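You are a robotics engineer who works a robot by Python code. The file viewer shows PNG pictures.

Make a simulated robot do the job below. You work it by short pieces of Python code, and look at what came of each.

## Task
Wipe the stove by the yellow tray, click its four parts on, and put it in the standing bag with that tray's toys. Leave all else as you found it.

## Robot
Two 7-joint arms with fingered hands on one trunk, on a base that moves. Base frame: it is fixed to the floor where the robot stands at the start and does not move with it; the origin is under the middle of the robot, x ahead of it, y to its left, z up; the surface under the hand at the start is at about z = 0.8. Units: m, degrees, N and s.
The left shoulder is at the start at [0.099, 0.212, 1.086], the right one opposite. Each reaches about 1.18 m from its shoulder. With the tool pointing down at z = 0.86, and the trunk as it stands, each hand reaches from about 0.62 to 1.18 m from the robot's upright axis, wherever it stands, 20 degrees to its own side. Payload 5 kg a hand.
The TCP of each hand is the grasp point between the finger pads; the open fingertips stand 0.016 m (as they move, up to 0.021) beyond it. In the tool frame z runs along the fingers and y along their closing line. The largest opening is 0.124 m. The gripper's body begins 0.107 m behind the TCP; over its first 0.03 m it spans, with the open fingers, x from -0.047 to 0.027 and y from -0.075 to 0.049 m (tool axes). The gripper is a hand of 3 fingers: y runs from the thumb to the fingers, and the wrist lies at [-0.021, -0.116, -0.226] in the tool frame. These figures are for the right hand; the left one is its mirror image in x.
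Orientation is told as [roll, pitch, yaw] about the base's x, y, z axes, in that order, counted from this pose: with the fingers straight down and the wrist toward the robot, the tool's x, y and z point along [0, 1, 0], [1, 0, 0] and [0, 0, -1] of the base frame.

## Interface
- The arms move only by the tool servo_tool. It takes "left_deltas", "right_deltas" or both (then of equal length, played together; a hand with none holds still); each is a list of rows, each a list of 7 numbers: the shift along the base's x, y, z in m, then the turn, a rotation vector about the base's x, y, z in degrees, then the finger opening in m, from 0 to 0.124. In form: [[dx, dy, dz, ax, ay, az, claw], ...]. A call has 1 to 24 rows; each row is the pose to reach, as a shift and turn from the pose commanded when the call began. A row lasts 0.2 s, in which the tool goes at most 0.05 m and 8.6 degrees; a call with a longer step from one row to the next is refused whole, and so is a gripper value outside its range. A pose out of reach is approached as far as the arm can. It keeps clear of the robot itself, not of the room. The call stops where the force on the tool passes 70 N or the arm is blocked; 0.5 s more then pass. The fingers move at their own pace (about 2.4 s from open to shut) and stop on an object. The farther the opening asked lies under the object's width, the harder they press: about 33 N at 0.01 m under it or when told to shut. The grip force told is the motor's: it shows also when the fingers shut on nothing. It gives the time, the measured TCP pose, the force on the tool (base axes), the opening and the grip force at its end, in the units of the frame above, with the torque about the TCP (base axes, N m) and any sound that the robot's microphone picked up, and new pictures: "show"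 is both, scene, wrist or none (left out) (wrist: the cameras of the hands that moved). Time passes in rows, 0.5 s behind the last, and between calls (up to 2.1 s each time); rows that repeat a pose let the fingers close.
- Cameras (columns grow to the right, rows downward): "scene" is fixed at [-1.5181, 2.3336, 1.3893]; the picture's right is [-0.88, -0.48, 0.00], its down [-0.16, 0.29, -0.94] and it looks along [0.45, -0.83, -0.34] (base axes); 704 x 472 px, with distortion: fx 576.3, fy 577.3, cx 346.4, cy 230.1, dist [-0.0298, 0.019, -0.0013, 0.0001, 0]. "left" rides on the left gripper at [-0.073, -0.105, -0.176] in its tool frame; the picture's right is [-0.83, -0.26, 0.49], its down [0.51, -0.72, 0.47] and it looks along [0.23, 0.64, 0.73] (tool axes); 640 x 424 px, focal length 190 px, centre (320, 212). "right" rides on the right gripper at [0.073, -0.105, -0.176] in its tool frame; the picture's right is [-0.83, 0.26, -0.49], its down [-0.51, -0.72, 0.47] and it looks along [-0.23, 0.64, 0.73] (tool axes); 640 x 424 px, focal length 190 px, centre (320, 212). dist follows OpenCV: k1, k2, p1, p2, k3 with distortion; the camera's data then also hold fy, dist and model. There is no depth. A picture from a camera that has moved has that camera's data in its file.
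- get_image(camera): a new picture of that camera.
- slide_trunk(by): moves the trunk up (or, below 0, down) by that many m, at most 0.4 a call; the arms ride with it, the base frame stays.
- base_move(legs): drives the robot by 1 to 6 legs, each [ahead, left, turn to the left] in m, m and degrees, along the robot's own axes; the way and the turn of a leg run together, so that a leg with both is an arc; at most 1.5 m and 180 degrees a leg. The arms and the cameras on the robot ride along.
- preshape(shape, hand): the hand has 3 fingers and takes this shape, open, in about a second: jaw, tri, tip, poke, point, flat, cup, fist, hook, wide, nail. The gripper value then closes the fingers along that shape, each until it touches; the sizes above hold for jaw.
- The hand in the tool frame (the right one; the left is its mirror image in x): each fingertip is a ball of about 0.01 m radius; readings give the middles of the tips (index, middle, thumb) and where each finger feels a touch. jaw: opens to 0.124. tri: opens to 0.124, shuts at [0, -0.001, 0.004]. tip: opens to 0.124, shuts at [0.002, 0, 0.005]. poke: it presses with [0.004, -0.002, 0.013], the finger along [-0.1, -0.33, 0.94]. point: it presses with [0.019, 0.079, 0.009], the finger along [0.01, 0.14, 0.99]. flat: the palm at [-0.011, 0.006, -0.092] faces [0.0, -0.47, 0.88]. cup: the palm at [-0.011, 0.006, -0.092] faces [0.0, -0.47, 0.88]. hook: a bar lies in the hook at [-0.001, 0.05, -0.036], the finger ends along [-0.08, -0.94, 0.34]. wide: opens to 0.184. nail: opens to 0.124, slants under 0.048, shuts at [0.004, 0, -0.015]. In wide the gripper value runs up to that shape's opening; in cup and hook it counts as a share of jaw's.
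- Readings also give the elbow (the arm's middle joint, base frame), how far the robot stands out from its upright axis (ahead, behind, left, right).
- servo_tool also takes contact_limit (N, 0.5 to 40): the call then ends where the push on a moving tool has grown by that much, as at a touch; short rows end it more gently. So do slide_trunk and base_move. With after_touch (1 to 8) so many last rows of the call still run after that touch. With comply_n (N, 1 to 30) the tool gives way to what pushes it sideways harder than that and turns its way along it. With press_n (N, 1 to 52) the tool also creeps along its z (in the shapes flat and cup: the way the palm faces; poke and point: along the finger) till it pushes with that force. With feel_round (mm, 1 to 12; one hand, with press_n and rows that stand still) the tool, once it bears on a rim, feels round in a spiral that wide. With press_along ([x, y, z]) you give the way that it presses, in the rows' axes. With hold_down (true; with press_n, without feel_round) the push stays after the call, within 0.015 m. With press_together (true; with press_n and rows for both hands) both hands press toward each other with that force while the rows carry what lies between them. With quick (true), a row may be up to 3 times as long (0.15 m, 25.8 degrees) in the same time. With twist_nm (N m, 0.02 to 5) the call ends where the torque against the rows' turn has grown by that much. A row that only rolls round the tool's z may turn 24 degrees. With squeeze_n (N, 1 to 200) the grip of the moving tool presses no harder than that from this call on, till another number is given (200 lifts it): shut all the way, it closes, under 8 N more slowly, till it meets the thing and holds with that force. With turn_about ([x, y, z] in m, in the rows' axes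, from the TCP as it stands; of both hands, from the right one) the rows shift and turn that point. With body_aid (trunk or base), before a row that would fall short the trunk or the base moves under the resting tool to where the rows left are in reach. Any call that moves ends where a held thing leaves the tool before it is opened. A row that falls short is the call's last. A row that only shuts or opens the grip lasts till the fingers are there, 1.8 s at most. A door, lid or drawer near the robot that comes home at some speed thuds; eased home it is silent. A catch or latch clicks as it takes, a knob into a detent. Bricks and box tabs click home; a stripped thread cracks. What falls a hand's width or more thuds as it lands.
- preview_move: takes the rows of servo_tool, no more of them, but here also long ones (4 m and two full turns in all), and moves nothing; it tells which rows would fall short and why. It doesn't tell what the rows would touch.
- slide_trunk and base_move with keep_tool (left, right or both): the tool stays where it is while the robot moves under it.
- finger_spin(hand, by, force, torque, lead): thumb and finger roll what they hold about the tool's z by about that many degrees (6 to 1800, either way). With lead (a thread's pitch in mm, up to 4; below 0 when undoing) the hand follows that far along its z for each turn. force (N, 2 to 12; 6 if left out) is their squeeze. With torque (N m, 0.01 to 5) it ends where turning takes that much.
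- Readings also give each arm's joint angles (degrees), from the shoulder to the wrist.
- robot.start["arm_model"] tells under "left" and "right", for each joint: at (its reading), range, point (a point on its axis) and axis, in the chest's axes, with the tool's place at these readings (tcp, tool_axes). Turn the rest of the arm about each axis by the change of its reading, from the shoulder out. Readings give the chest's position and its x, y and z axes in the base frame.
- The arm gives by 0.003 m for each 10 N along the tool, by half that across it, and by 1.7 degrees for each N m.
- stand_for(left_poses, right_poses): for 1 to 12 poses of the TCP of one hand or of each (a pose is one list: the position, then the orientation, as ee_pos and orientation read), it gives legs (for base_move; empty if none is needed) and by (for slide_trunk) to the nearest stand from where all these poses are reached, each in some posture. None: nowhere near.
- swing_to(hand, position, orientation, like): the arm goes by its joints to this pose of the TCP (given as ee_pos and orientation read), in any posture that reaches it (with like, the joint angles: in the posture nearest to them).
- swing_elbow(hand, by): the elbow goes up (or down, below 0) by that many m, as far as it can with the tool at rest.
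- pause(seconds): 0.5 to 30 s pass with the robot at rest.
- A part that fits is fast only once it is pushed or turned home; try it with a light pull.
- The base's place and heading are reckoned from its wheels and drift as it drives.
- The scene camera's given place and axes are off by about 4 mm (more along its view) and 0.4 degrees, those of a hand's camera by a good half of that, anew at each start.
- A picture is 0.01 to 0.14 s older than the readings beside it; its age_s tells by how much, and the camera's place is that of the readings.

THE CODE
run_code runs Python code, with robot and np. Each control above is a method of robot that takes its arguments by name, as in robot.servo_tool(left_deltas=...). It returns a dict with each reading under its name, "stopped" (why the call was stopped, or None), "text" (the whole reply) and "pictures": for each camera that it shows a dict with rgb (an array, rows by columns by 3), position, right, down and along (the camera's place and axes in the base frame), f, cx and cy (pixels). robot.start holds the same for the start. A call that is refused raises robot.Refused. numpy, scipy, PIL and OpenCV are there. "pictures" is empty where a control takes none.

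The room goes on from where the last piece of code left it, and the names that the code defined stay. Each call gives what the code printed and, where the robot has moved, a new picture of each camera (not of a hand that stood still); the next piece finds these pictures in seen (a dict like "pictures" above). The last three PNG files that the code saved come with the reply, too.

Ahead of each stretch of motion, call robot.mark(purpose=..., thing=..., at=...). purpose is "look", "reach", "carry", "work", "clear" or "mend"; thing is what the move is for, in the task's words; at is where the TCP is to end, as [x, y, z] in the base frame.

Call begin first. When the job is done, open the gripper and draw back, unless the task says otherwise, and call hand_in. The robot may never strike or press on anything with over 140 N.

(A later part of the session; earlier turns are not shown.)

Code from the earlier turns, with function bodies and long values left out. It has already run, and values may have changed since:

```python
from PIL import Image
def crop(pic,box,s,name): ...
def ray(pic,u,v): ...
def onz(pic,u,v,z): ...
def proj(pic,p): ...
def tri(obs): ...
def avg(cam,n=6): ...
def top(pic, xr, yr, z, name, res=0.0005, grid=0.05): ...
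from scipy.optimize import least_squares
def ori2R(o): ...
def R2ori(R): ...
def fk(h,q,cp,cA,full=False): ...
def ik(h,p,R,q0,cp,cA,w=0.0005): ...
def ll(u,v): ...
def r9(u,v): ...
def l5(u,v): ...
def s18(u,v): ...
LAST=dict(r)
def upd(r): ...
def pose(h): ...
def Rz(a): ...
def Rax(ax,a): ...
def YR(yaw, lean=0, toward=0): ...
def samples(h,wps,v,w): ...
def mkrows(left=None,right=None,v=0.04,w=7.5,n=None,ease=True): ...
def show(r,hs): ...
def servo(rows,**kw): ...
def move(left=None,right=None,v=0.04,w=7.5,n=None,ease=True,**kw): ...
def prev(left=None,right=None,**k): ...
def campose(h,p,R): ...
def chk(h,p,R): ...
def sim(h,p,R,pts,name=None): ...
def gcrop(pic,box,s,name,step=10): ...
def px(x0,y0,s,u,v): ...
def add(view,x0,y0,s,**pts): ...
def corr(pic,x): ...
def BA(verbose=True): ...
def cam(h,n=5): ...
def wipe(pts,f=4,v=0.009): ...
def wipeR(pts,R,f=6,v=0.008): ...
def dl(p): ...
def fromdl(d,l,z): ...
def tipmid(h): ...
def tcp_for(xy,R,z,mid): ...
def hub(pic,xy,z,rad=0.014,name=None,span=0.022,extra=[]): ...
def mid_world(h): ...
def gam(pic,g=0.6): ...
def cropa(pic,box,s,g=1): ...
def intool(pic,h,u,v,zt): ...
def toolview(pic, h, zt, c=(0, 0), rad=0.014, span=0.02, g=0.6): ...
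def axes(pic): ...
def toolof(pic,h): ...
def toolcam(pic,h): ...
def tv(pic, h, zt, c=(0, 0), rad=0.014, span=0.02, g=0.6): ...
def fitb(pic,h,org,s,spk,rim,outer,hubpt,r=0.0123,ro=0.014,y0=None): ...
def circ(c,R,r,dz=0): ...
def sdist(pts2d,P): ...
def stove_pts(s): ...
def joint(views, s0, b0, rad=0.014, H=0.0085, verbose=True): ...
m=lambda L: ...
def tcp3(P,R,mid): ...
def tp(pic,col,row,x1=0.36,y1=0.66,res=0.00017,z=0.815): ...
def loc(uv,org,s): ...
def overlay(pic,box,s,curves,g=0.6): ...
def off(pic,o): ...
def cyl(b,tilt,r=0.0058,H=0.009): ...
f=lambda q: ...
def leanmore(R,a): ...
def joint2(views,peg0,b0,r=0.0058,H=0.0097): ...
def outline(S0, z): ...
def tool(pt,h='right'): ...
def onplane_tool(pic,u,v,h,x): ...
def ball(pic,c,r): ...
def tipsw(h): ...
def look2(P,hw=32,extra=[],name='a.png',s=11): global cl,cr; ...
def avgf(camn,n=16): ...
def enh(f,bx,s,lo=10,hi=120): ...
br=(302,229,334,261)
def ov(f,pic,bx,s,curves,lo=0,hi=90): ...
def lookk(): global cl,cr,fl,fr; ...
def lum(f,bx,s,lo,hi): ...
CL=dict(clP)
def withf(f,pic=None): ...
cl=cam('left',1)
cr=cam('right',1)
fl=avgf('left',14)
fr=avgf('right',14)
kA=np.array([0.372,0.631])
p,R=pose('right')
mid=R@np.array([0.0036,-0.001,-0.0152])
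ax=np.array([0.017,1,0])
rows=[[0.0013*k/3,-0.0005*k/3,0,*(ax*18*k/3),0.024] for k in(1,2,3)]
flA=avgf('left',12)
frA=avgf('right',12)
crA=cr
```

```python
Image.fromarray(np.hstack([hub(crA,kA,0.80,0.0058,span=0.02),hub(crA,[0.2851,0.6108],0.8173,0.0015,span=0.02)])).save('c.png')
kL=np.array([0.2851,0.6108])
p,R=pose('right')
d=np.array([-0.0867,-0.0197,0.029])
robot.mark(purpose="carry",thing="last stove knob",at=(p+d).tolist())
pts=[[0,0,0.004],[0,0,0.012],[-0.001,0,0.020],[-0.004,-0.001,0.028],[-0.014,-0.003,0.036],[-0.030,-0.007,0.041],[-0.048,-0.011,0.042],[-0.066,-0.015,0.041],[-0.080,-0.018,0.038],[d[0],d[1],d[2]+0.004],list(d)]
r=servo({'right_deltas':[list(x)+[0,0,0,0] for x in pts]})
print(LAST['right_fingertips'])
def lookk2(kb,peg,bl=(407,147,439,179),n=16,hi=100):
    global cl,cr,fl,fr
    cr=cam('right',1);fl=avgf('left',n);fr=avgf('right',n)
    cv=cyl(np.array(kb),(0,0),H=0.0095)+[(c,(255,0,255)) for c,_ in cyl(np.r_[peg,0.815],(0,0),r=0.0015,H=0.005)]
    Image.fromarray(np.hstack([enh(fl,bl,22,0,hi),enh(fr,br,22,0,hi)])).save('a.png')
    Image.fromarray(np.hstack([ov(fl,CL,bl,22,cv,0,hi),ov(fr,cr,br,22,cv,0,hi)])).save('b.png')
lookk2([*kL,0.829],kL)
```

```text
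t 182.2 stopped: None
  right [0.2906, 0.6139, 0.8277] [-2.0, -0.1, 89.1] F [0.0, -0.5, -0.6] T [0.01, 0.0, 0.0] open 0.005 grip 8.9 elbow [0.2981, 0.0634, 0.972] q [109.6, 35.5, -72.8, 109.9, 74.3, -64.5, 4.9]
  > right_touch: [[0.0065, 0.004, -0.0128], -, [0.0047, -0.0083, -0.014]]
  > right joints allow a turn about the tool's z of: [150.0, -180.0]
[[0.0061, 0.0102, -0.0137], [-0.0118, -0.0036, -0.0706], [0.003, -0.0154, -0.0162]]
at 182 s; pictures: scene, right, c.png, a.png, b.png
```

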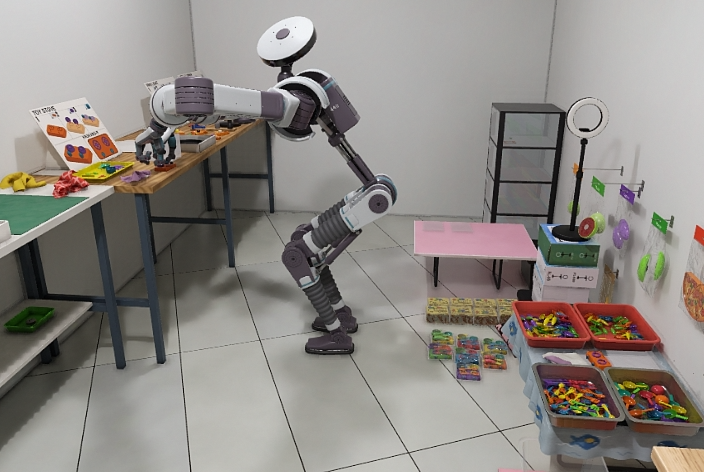

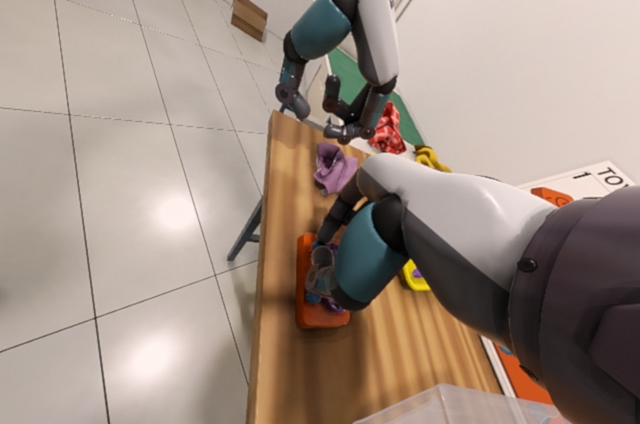

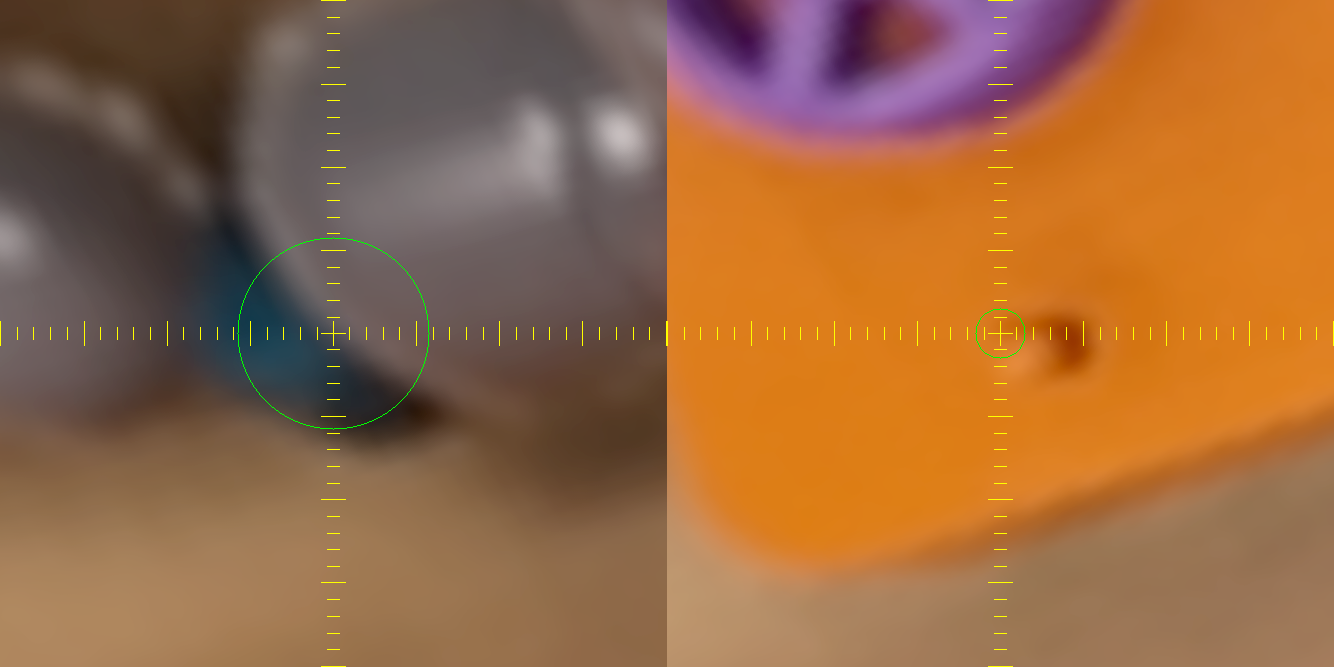

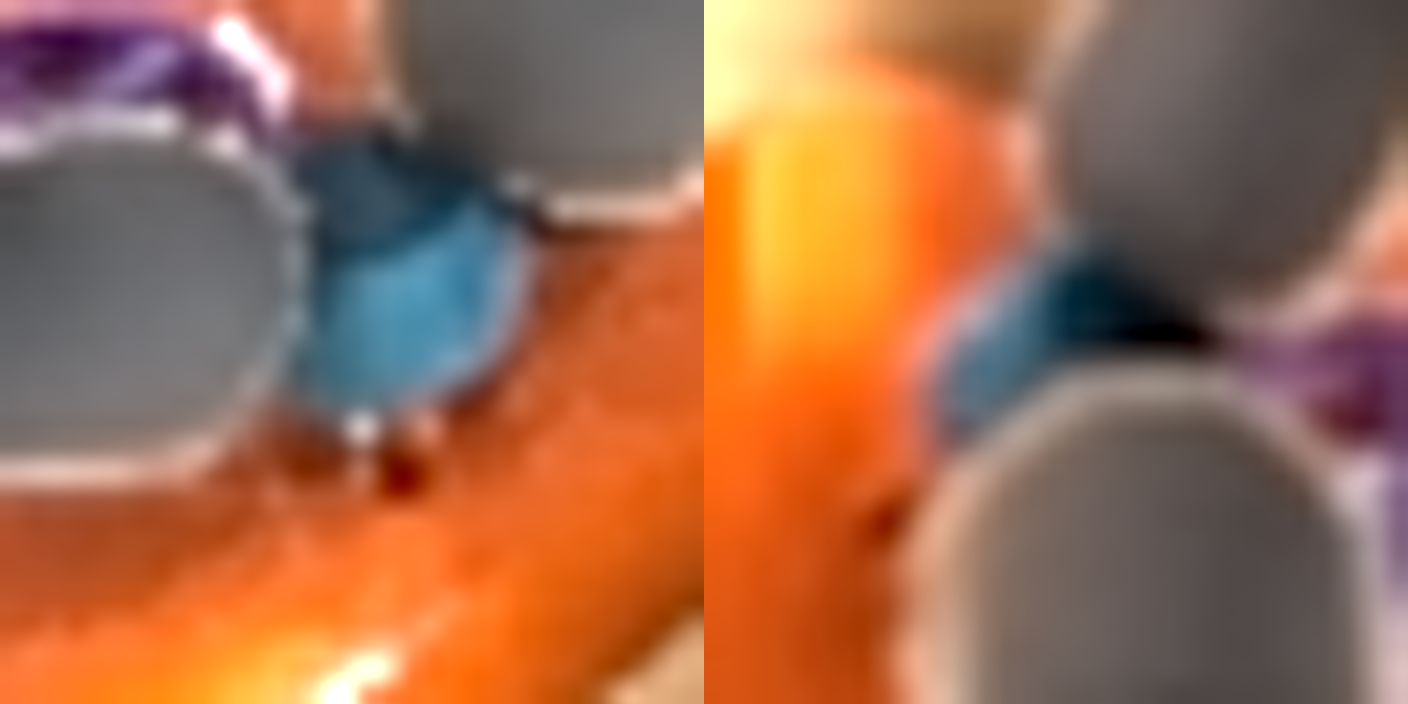

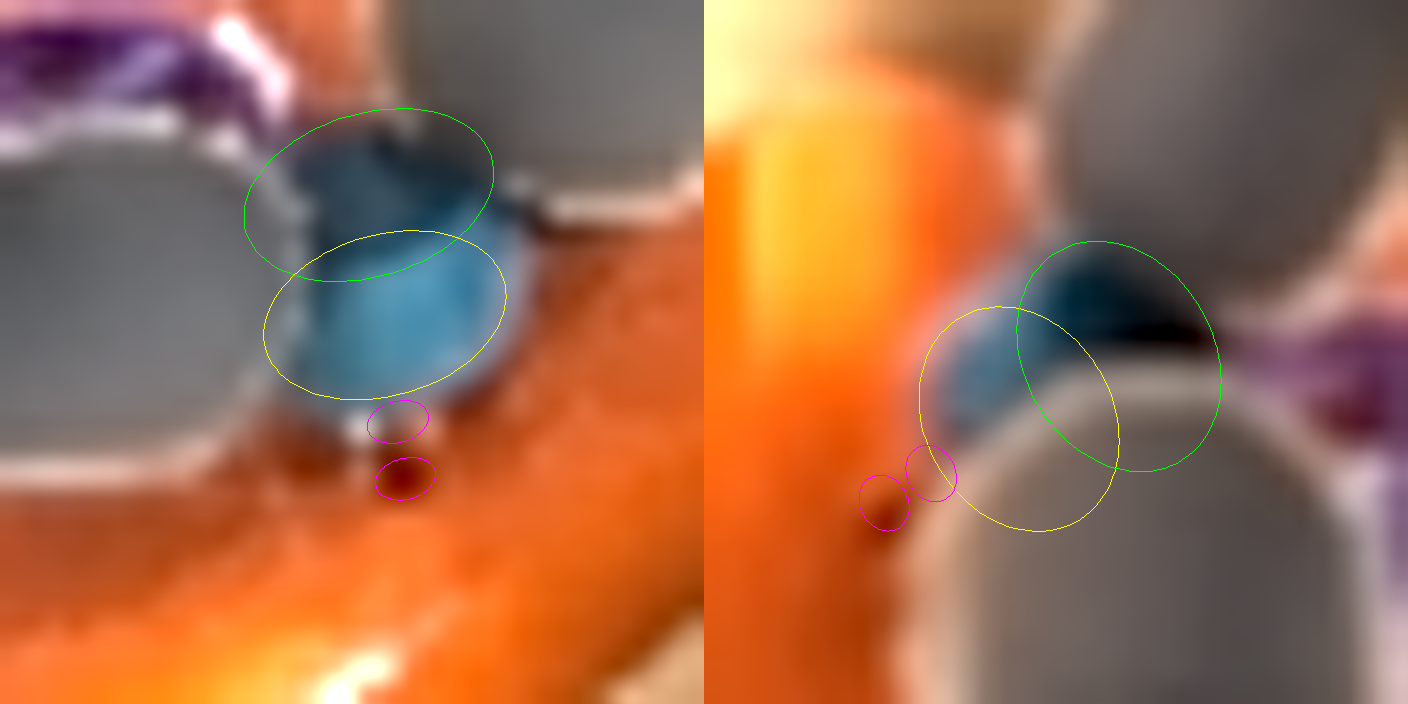

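```python
bl=(407,147,439,179)
Image.fromarray(np.hstack([lum(fl,bl,22,5,75),lum(fr,br,22,0,75)])).save('c.png')
VL=(CL,(407,147),22,{'peg':[(398,451)],'sil':[(290,385),(330,412),(380,410),(430,393),(475,368),(505,330),(522,285),(525,245),(310,143),(350,132),(385,133)],'rim':[(335,258),(380,250),(420,228),(455,207)]})
VR=(cr,(302,229),22,{'peg':[(203,494)],'sil':[(222,420),(215,385),(232,345),(265,305),(305,272),(340,240),(525,335)],'rim':[(345,335),(340,295),(365,258)]})
for r_ in(0.0058,0.0062):
    x=joint2([VL,VR],kL,[*kL,0.829],r=r_)
x=joint2([VL,VR],kL,[*kL,0.829],r=0.006)
ims=[]
for i,(f,pic,bx) in enumerate(((fl,CL,bl),(fr,cr,br))):
    cv=cyl(x[2:5]*.001,x[5:7],r=0.006,H=0.0097)+[(c,(255,0,255)) for c,_ in cyl(np.r_[x[:2]*.001,0.815],(0,0),r=0.0015,H=0.005)]
    ims.append(ov(f,off(pic,x[7+3*i:10+3*i]),bx,22,cv,0,100))
Image.fromarray(np.hstack(ims)).save('b.png')
```

```text
peg [285.2 610.6] bottom [283.7 610.3 829.2] shift needed [  1.5   0.3 -14.2] tilt [-6.8  8.7] offs [ 0.1 -0.2  0.3 -0.1  0.2 -0.6] rms 0.32
peg [285.7 610.5] bottom [284.6 610.2 828.9] shift needed [  1.1   0.4 -13.9] tilt [-8.   9.7] offs [-0.3  0.   1.2  0.3 -0.  -0.4] rms 0.33
peg [285.5 610.6] bottom [284.2 610.3 829.1] shift needed [  1.3   0.3 -14.1] tilt [-7.3  9.2] offs [-0.1 -0.1  0.7  0.1  0.1 -0.5] rms 0.32
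at 182 s; pictures: c.png, b.png
```

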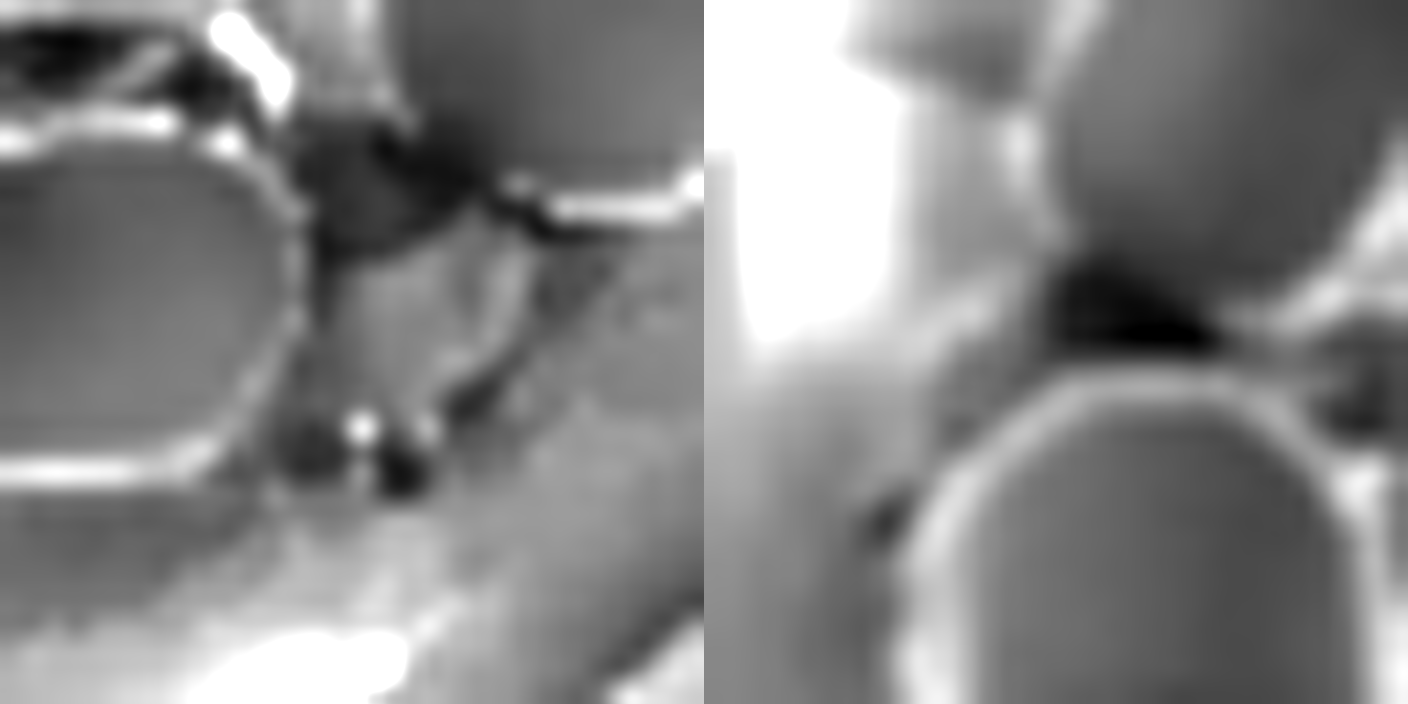

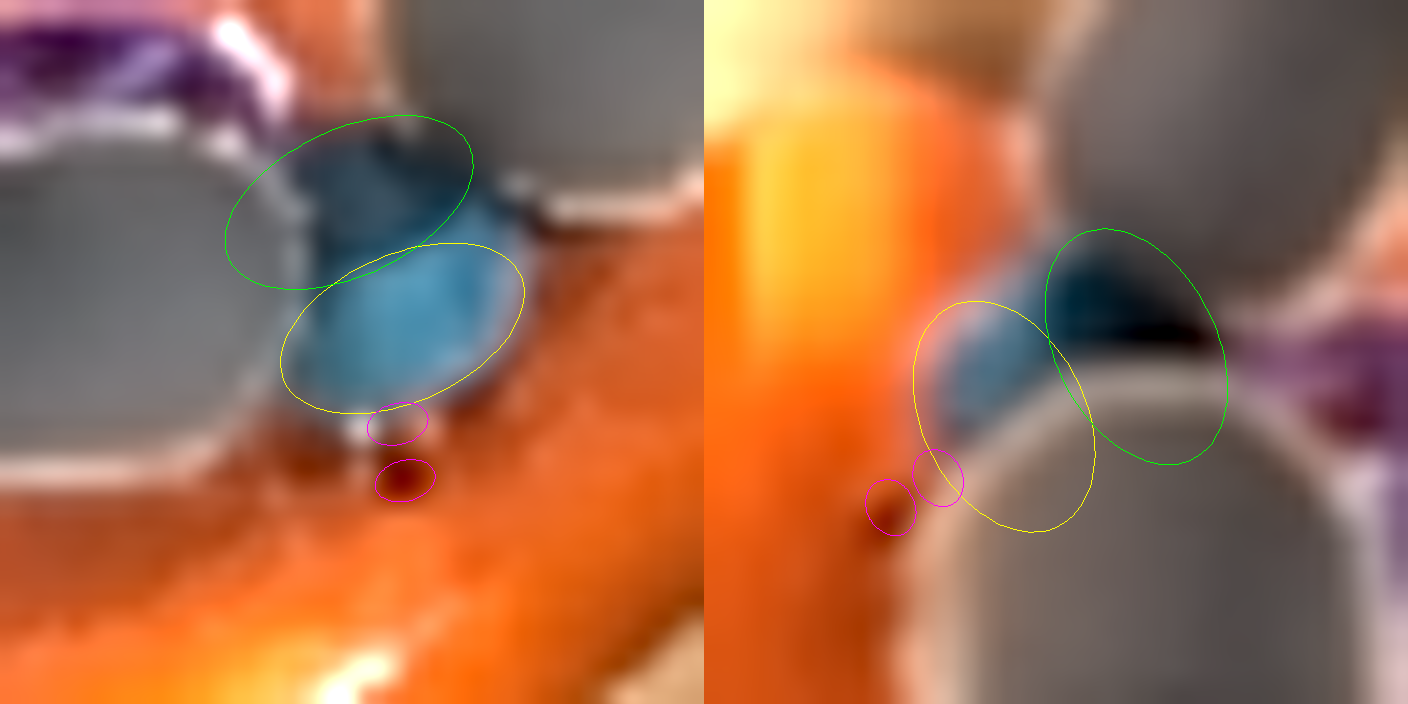

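```python
kB=np.array([0.2997,0.5665,0.815])
u,v=proj(CL,kB+[0,0,0.005]).round().astype(int);bB=(u-16,v-16,u+16,v+16);print(bB)
uR,vR=proj(crA,kB+[0,0,0.005]).round().astype(int);bBr=(uR-16,vR-16,uR+16,vR+16)
Image.fromarray(np.hstack([enh(flA,bB,22,0,200),ov(flA,CL,bB,22,cyl(kB,(0,0),r=0.006,H=0.0097),0,200)])).save('a.png')
# right camera: the knob on the bench after closing, and now
Image.fromarray(np.hstack([enh(frA,br,22,0,130),enh(fr,br,22,0,100)])).save('b.png')
bA=(370,126,402,158)
Image.fromarray(np.hstack([enh(flA,bA,22,0,130),ov(flA,CL,bA,22,cyl(np.array([0.3718,0.6305,0.8]),(0,0),r=0.006,H=0.0097),0,130)])).save('c.png')
```

```text
(np.int64(441), np.int64(124), np.int64(473), np.int64(156))
at 182 s; pictures: a.png, b.png, c.png
```

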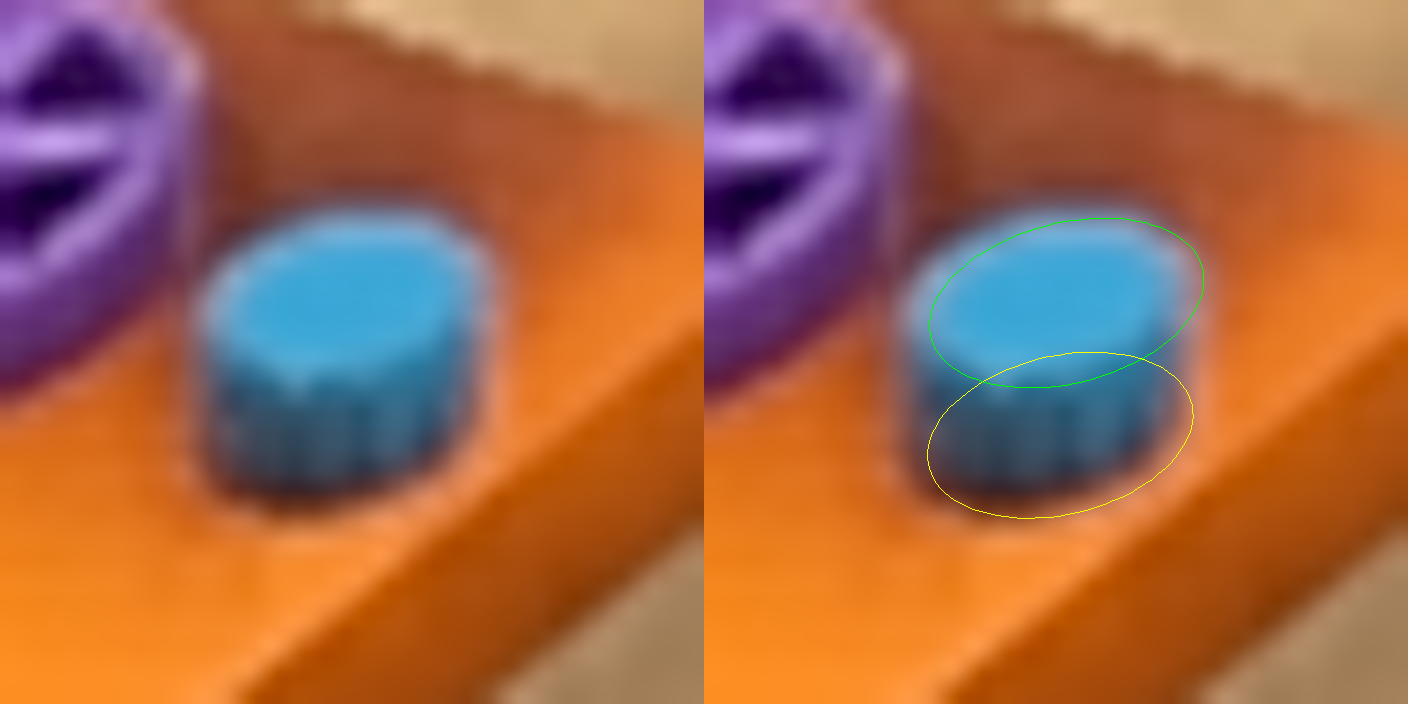

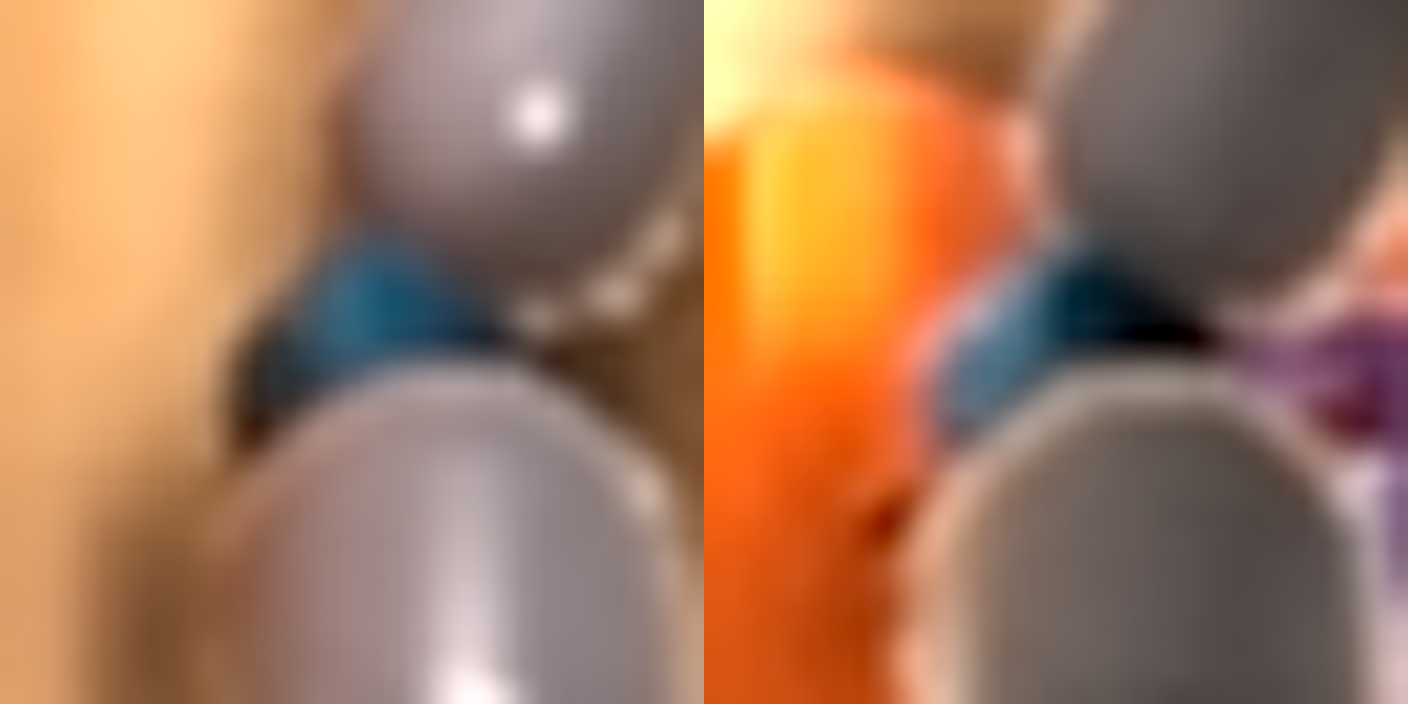

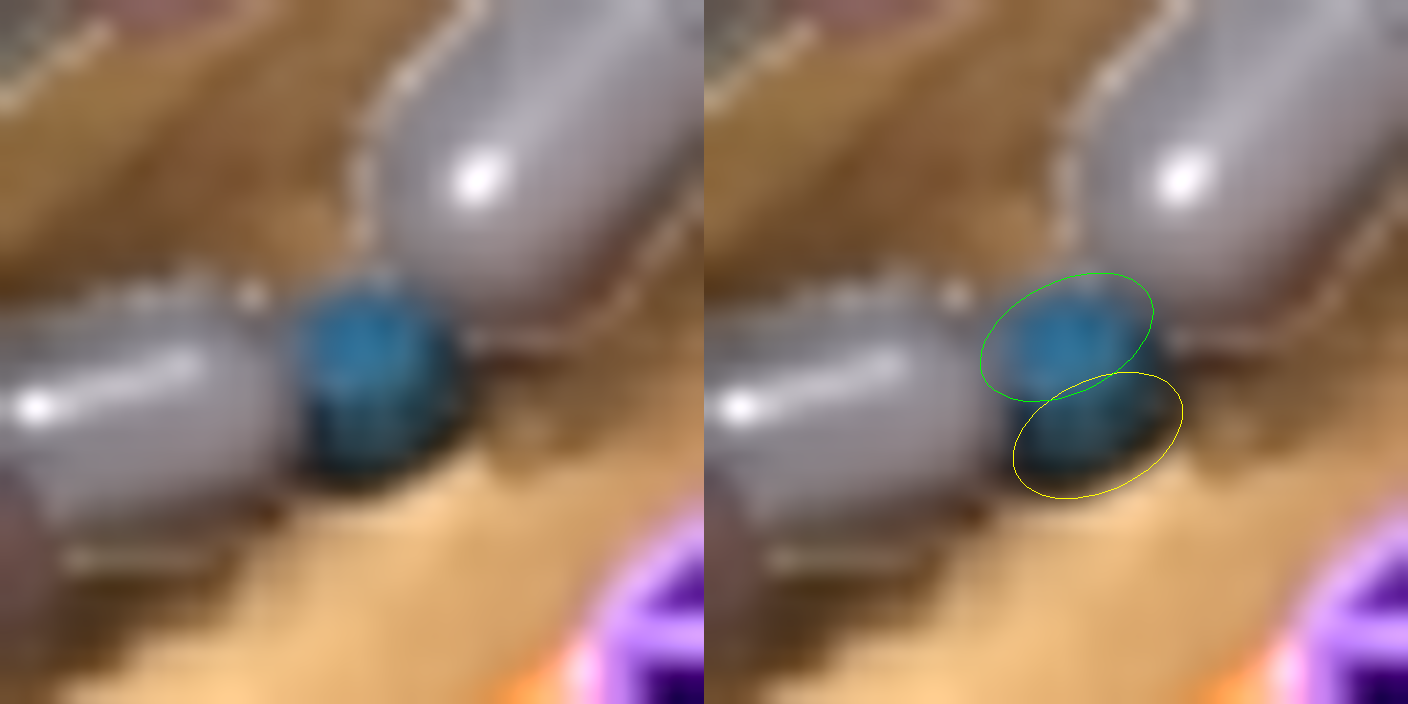

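```python
def joint3(views,peg0,b0,r=0.0062,H=0.0095,zprior=None):
    def f(x):
        pg=np.r_[x[:2]*.001,0.815];b=x[2:5]*.001;Rb=np.eye(3);res=[]
        for i,(pic,org,s,Fe) in enumerate(views):
            o=x[5+3*i:8+3*i];c=off(pic,o);res+=list(o/1.5*0.3)
            for k,v in Fe.items():
                P=np.array([px(org[0],org[1],s,*uv) for uv in np.atleast_2d(v)])
                if k=='peg': res+=list(2*(proj(c,pg+[0,0,0.0023])-P[0]))
                elif k=='sil': res+=list(sdist(proj(c,np.r_[circ(b,Rb,r-0.0005,H),circ(b,Rb,r,H-0.0008),circ(b,Rb,r,0.0003)]),P))
        if zprior: res.append((x[4]-zprior*1000)/1.0*0.4)
        return np.array(res)
    s=least_squares(f,np.r_[np.array(peg0)*1000,np.array(b0)*1000,np.zeros(3*len(views))],loss='soft_l1',f_scale=0.5);x=s.x
    print('peg',x[:2].round(1),'bottom',x[2:5].round(1),'shift needed',(np.r_[x[:2],815]-x[2:5]).round(1),'offs',x[5:].round(1),'rms',np.sqrt(np.mean(s.fun**2)).round(2))
    return x
VL=(CL,(407,147),22,{'peg':[(396,450)],'sil':[(290,385),(330,412),(380,410),(430,395),(475,372),(508,332),(526,285),(528,250),(310,130),(350,120),(385,120)]})
VR=(cr,(302,229),22,{'peg':[(203,494)],'sil':[(222,420),(215,385),(232,345),(265,305),(305,272),(340,240),(525,335)]})
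x=joint3([VL,VR],kL,[*kL,0.829]);x=joint3([VL,VR],kL,[*kL,0.829],zprior=0.8295)
ims=[]
for i,(f,pic,bx) in enumerate(((fl,CL,bl),(fr,cr,br))):
    cv=cyl(x[2:5]*.001,(0,0),r=0.0062,H=0.0095)+[(c,(255,0,255)) for c,_ in cyl(np.r_[x[:2]*.001,0.815],(0,0),r=0.0015,H=0.005)]
    ims.append(ov(f,off(pic,x[5+3*i:8+3*i]),bx,22,cv,0,100))
Image.fromarray(np.hstack(ims)).save('b.png')
```

```text
peg [285.2 610.7] bottom [284.4 610.6 829.6] shift needed [  0.7   0.1 -14.6] offs [ 0.3 -0.3 -0.  -0.3  0.3 -0.7] rms 0.29
peg [285.2 610.7] bottom [284.5 610.6 829.6] shift needed [  0.7   0.1 -14.6] offs [ 0.2 -0.3 -0.  -0.2  0.3 -0.7] rms 0.29
at 182 s; pictures: b.png
```

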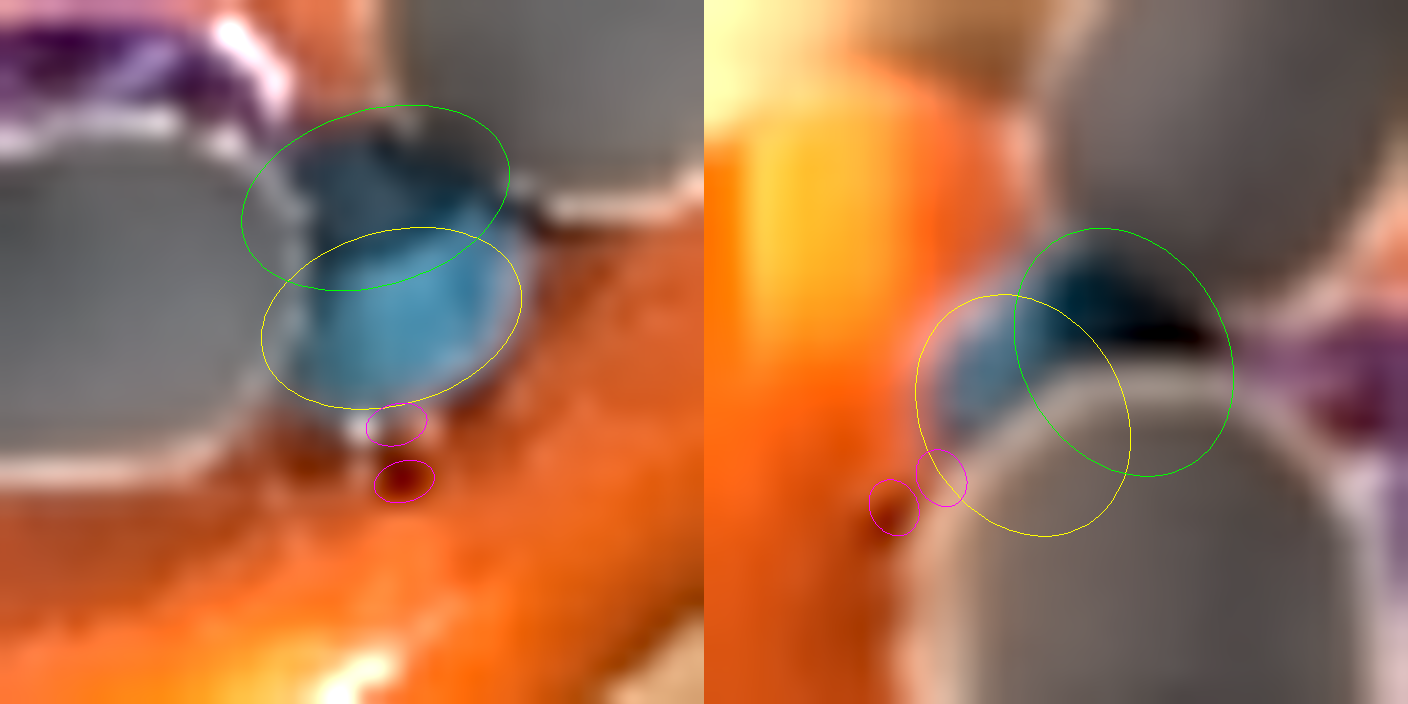

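```python
p,R=pose('right')
robot.mark(purpose="work",thing="last stove knob (click it on its peg)",at=(p+[0.0007,0.0003,-0.015]).tolist())
flH,frH,crH=fl,fr,cr
r=servo({'right_deltas':[[0.0007,0.0003,-0.004,0,0,0,0],[0.0007,0.0003,-0.0072,0,0,0,0],[0.0007,0.0003,-0.0083,0,0,0,0]]})
kL=np.array([0.2852,0.6107])
def lookk3(z,peg,bl=(407,149,439,181),n=14,hi=100):
    global cl,cr,fl,fr
    cr=cam('right',1);fl=avgf('left',n);fr=avgf('right',n)
    cv=cyl(np.r_[peg,z],(0,0),r=0.0062,H=0.0095)+[(c,(255,0,255)) for c,_ in cyl(np.r_[peg,0.815],(0,0),r=0.0015,H=0.005)]
    Image.fromarray(np.hstack([enh(fl,bl,22,0,hi),enh(fr,br,22,0,hi)])).save('a.png')
    Image.fromarray(np.hstack([ov(fl,off(CL,np.array([0.2,-0.3,0])),bl,22,cv,0,hi),lum(fl,bl,22,5,75)])).save('b.png')
lookk3(0.8213,kL)
```

```text
t 183.1 stopped: None
  right [0.2919, 0.614, 0.8172] [-2.0, -0.1, 89.1] F [0.5, 0.4, -0.2] T [-0.02, -0.03, -0.01] open 0.005 grip 8.9 elbow [0.2965, 0.0622, 0.9676] q [109.0, 35.5, -73.0, 109.6, 73.8, -64.0, 4.7]
  > right_touch: [[0.0052, 0.003, -0.0127], -, [0.004, -0.0086, -0.0141]]
  > right joints allow a turn about the tool's z of: [150.0, -180.0]
at 183 s; pictures: scene, right, a.png, b.png
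```

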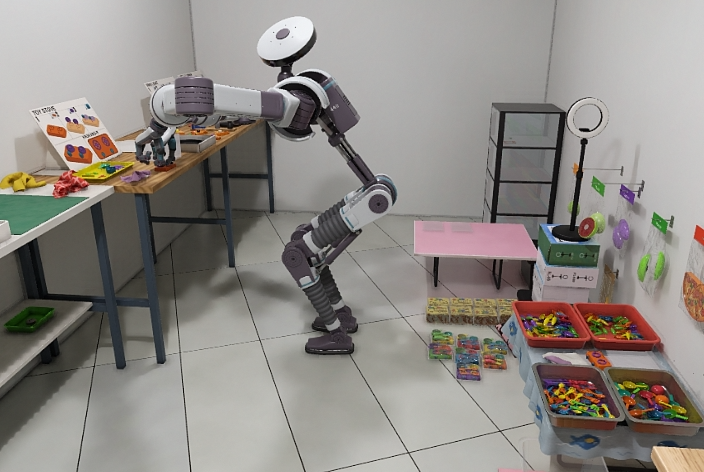

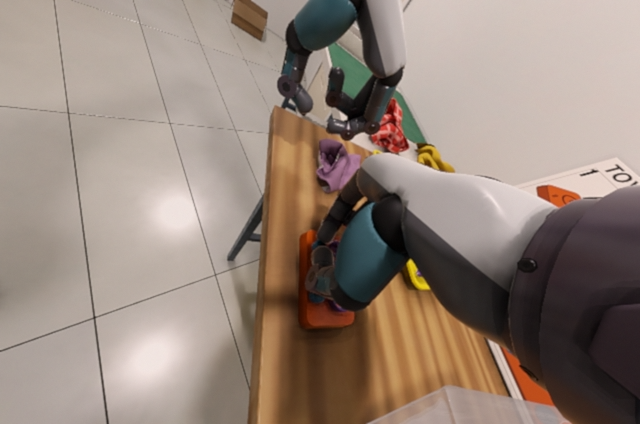

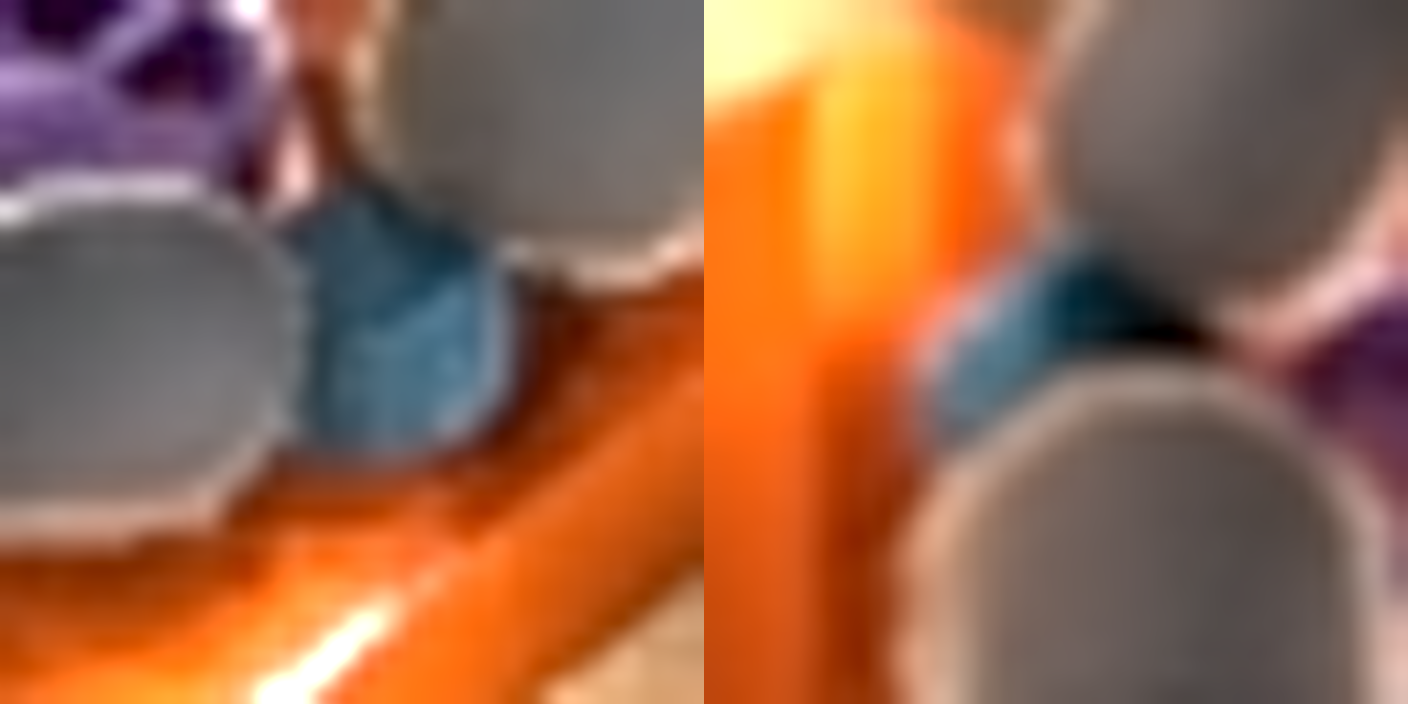

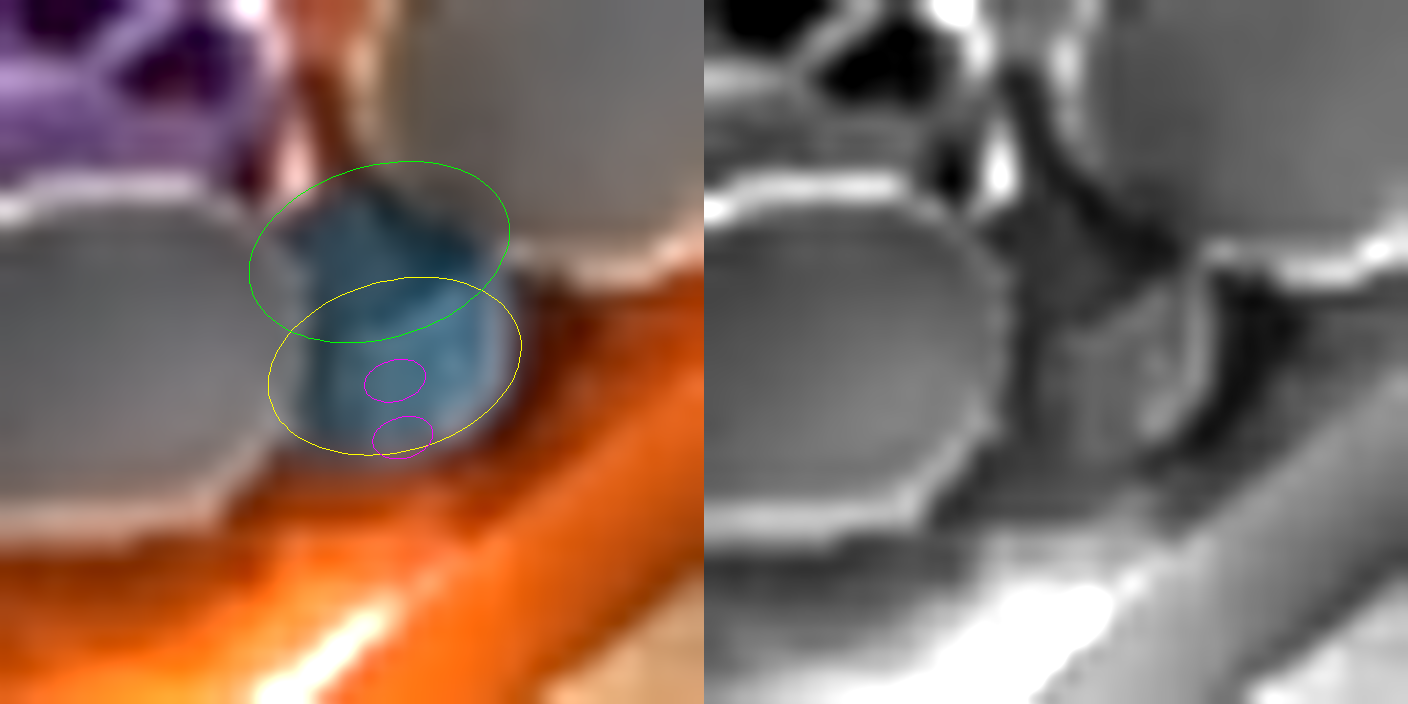

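```python
r=servo({'right_deltas':[[0.0002,-0.0002,-0.0008,0,0,0,0],[0.0002,-0.0002,-0.0016,0,0,0,0]]+[[0.0002,-0.0002,-0.002,0,0,0,0]]*3},press_n=1.5,press_along=[0,0,-1])
print(LAST['right_fingertips'])
lookk3(0.8175,kL)
```

```text
t 184.3 stopped: None
  right [0.292, 0.6127, 0.8122] [-2.0, -0.1, 89.1] F [-0.1, 0.9, 1.6] T [-0.06, 0.02, -0.03] open 0.005 grip 8.6 elbow [0.2949, 0.0624, 0.9647] q [108.6, 35.6, -73.1, 109.6, 73.5, -63.8, 4.5]
  > left_mean force: [-0.33, 0.2, 0.04]
  > right_mean force: [0.26, 0.29, 0.95]
  > right_touch: [[0.0064, 0.0037, -0.0126], -, [0.0051, -0.0082, -0.0136]]
  > right joints allow a turn about the tool's z of: [150.0, -180.0]
[[0.0061, 0.0102, -0.0137], [-0.0118, -0.0036, -0.0706], [0.003, -0.0154, -0.0162]]
at 184 s; pictures: scene, right, a.png, b.png
```

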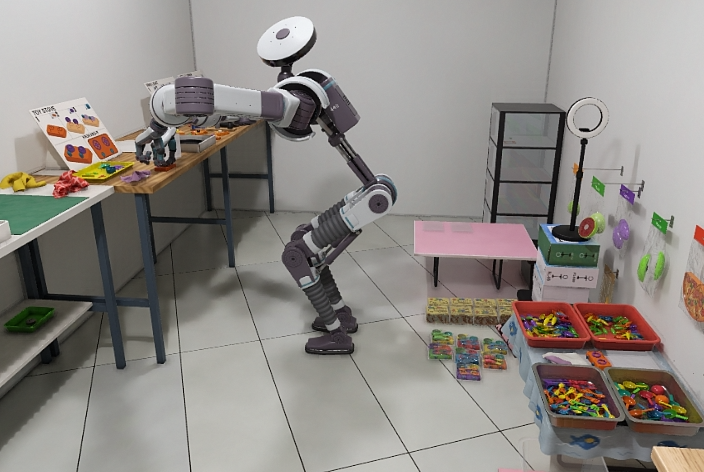

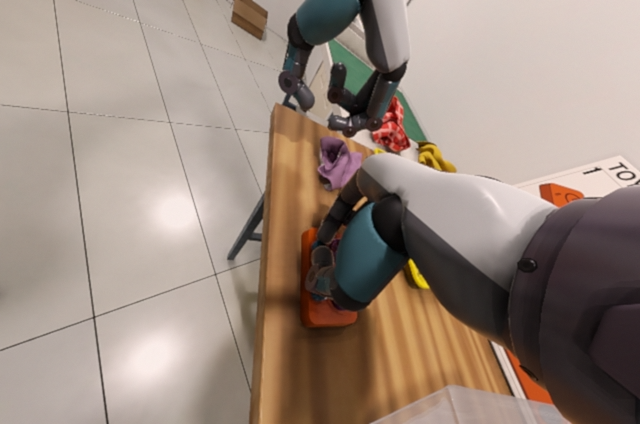

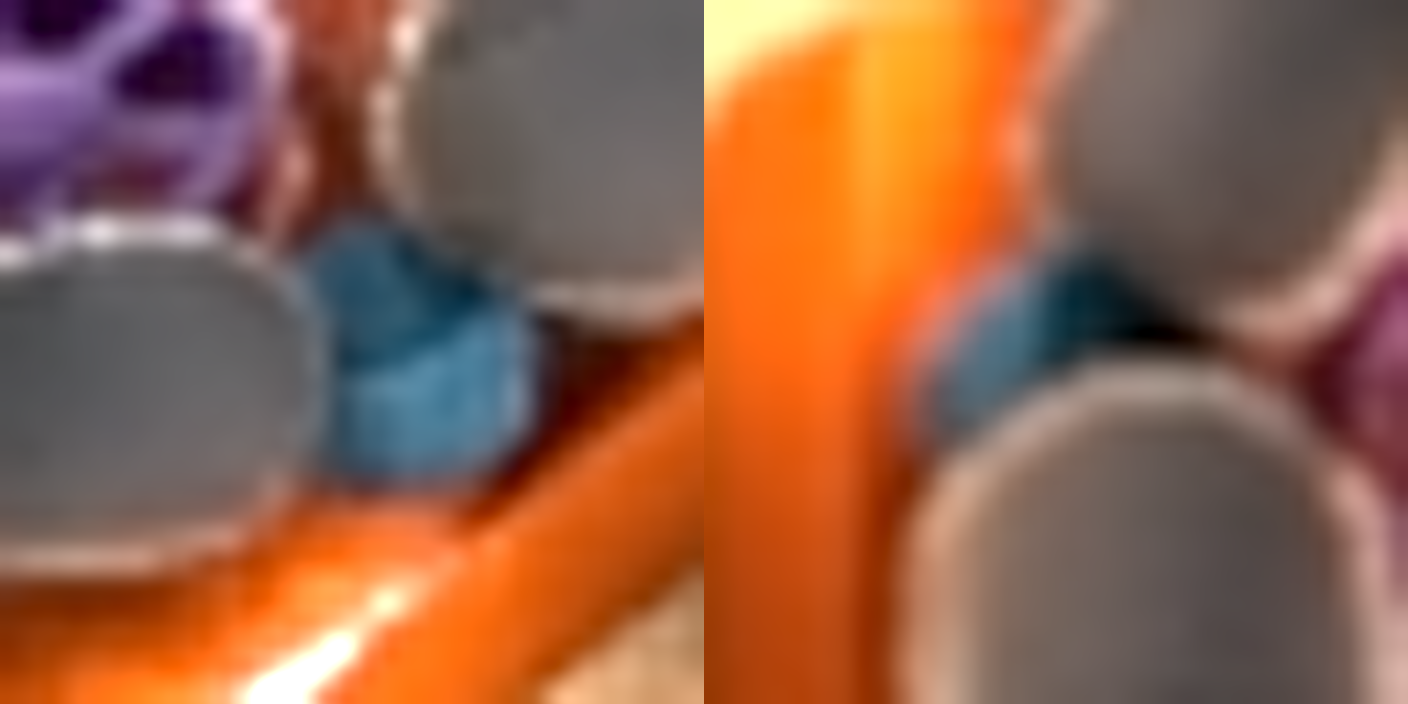

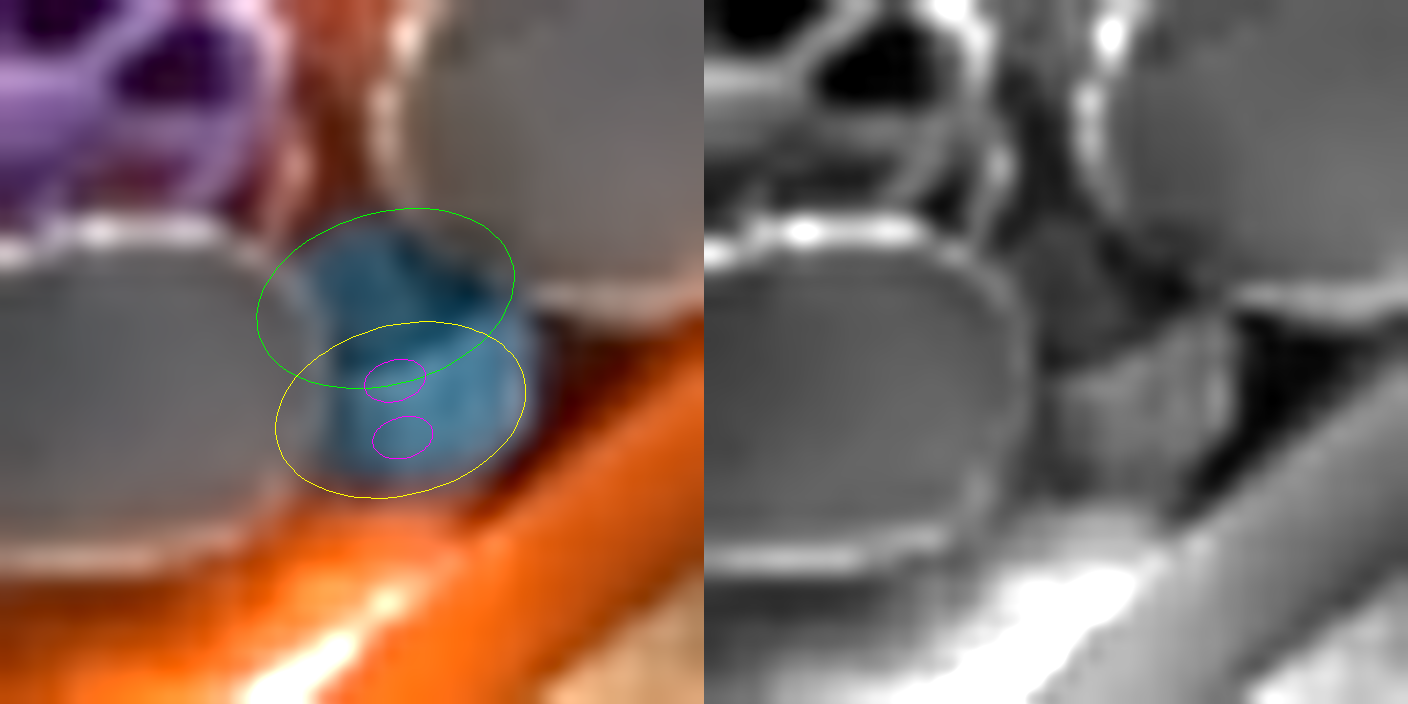

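```python
LAST.pop('heard',None)
r=servo({'right_deltas':[[0,0,0,0,0,0,0]]*5},press_n=11,press_along=[0,0,-1])
print(LAST['right_fingertips'],r.get('heard'))
lookk3(0.815,kL)
```

```text
t 185.5 stopped: None
  right [0.2919, 0.6117, 0.812] [-2.2, 0.4, 89.0] F [1.6, -2.0, 9.7] T [-0.38, -0.02, -0.05] open 0.0049 grip 8.9 elbow [0.295, 0.0628, 0.9662] q [108.7, 35.3, -73.3, 109.4, 73.3, -64.3, 4.7]
  > left_mean force: [0.0, -0.12, -0.34]
  > right_mean force: [-0.09, -0.59, 8.35]
  > right_touch: [[0.0061, 0.0037, -0.0112], -, [-0.0037, -0.0429, -0.0134]]
  > right joints allow a turn about the tool's z of: [150.0, -180.0]
  > heard: snap
[[0.0061, 0.0102, -0.0137], [-0.0118, -0.0036, -0.0706], [0.003, -0.0154, -0.0162]] snap
at 186 s; pictures: scene, a.png, b.png
```

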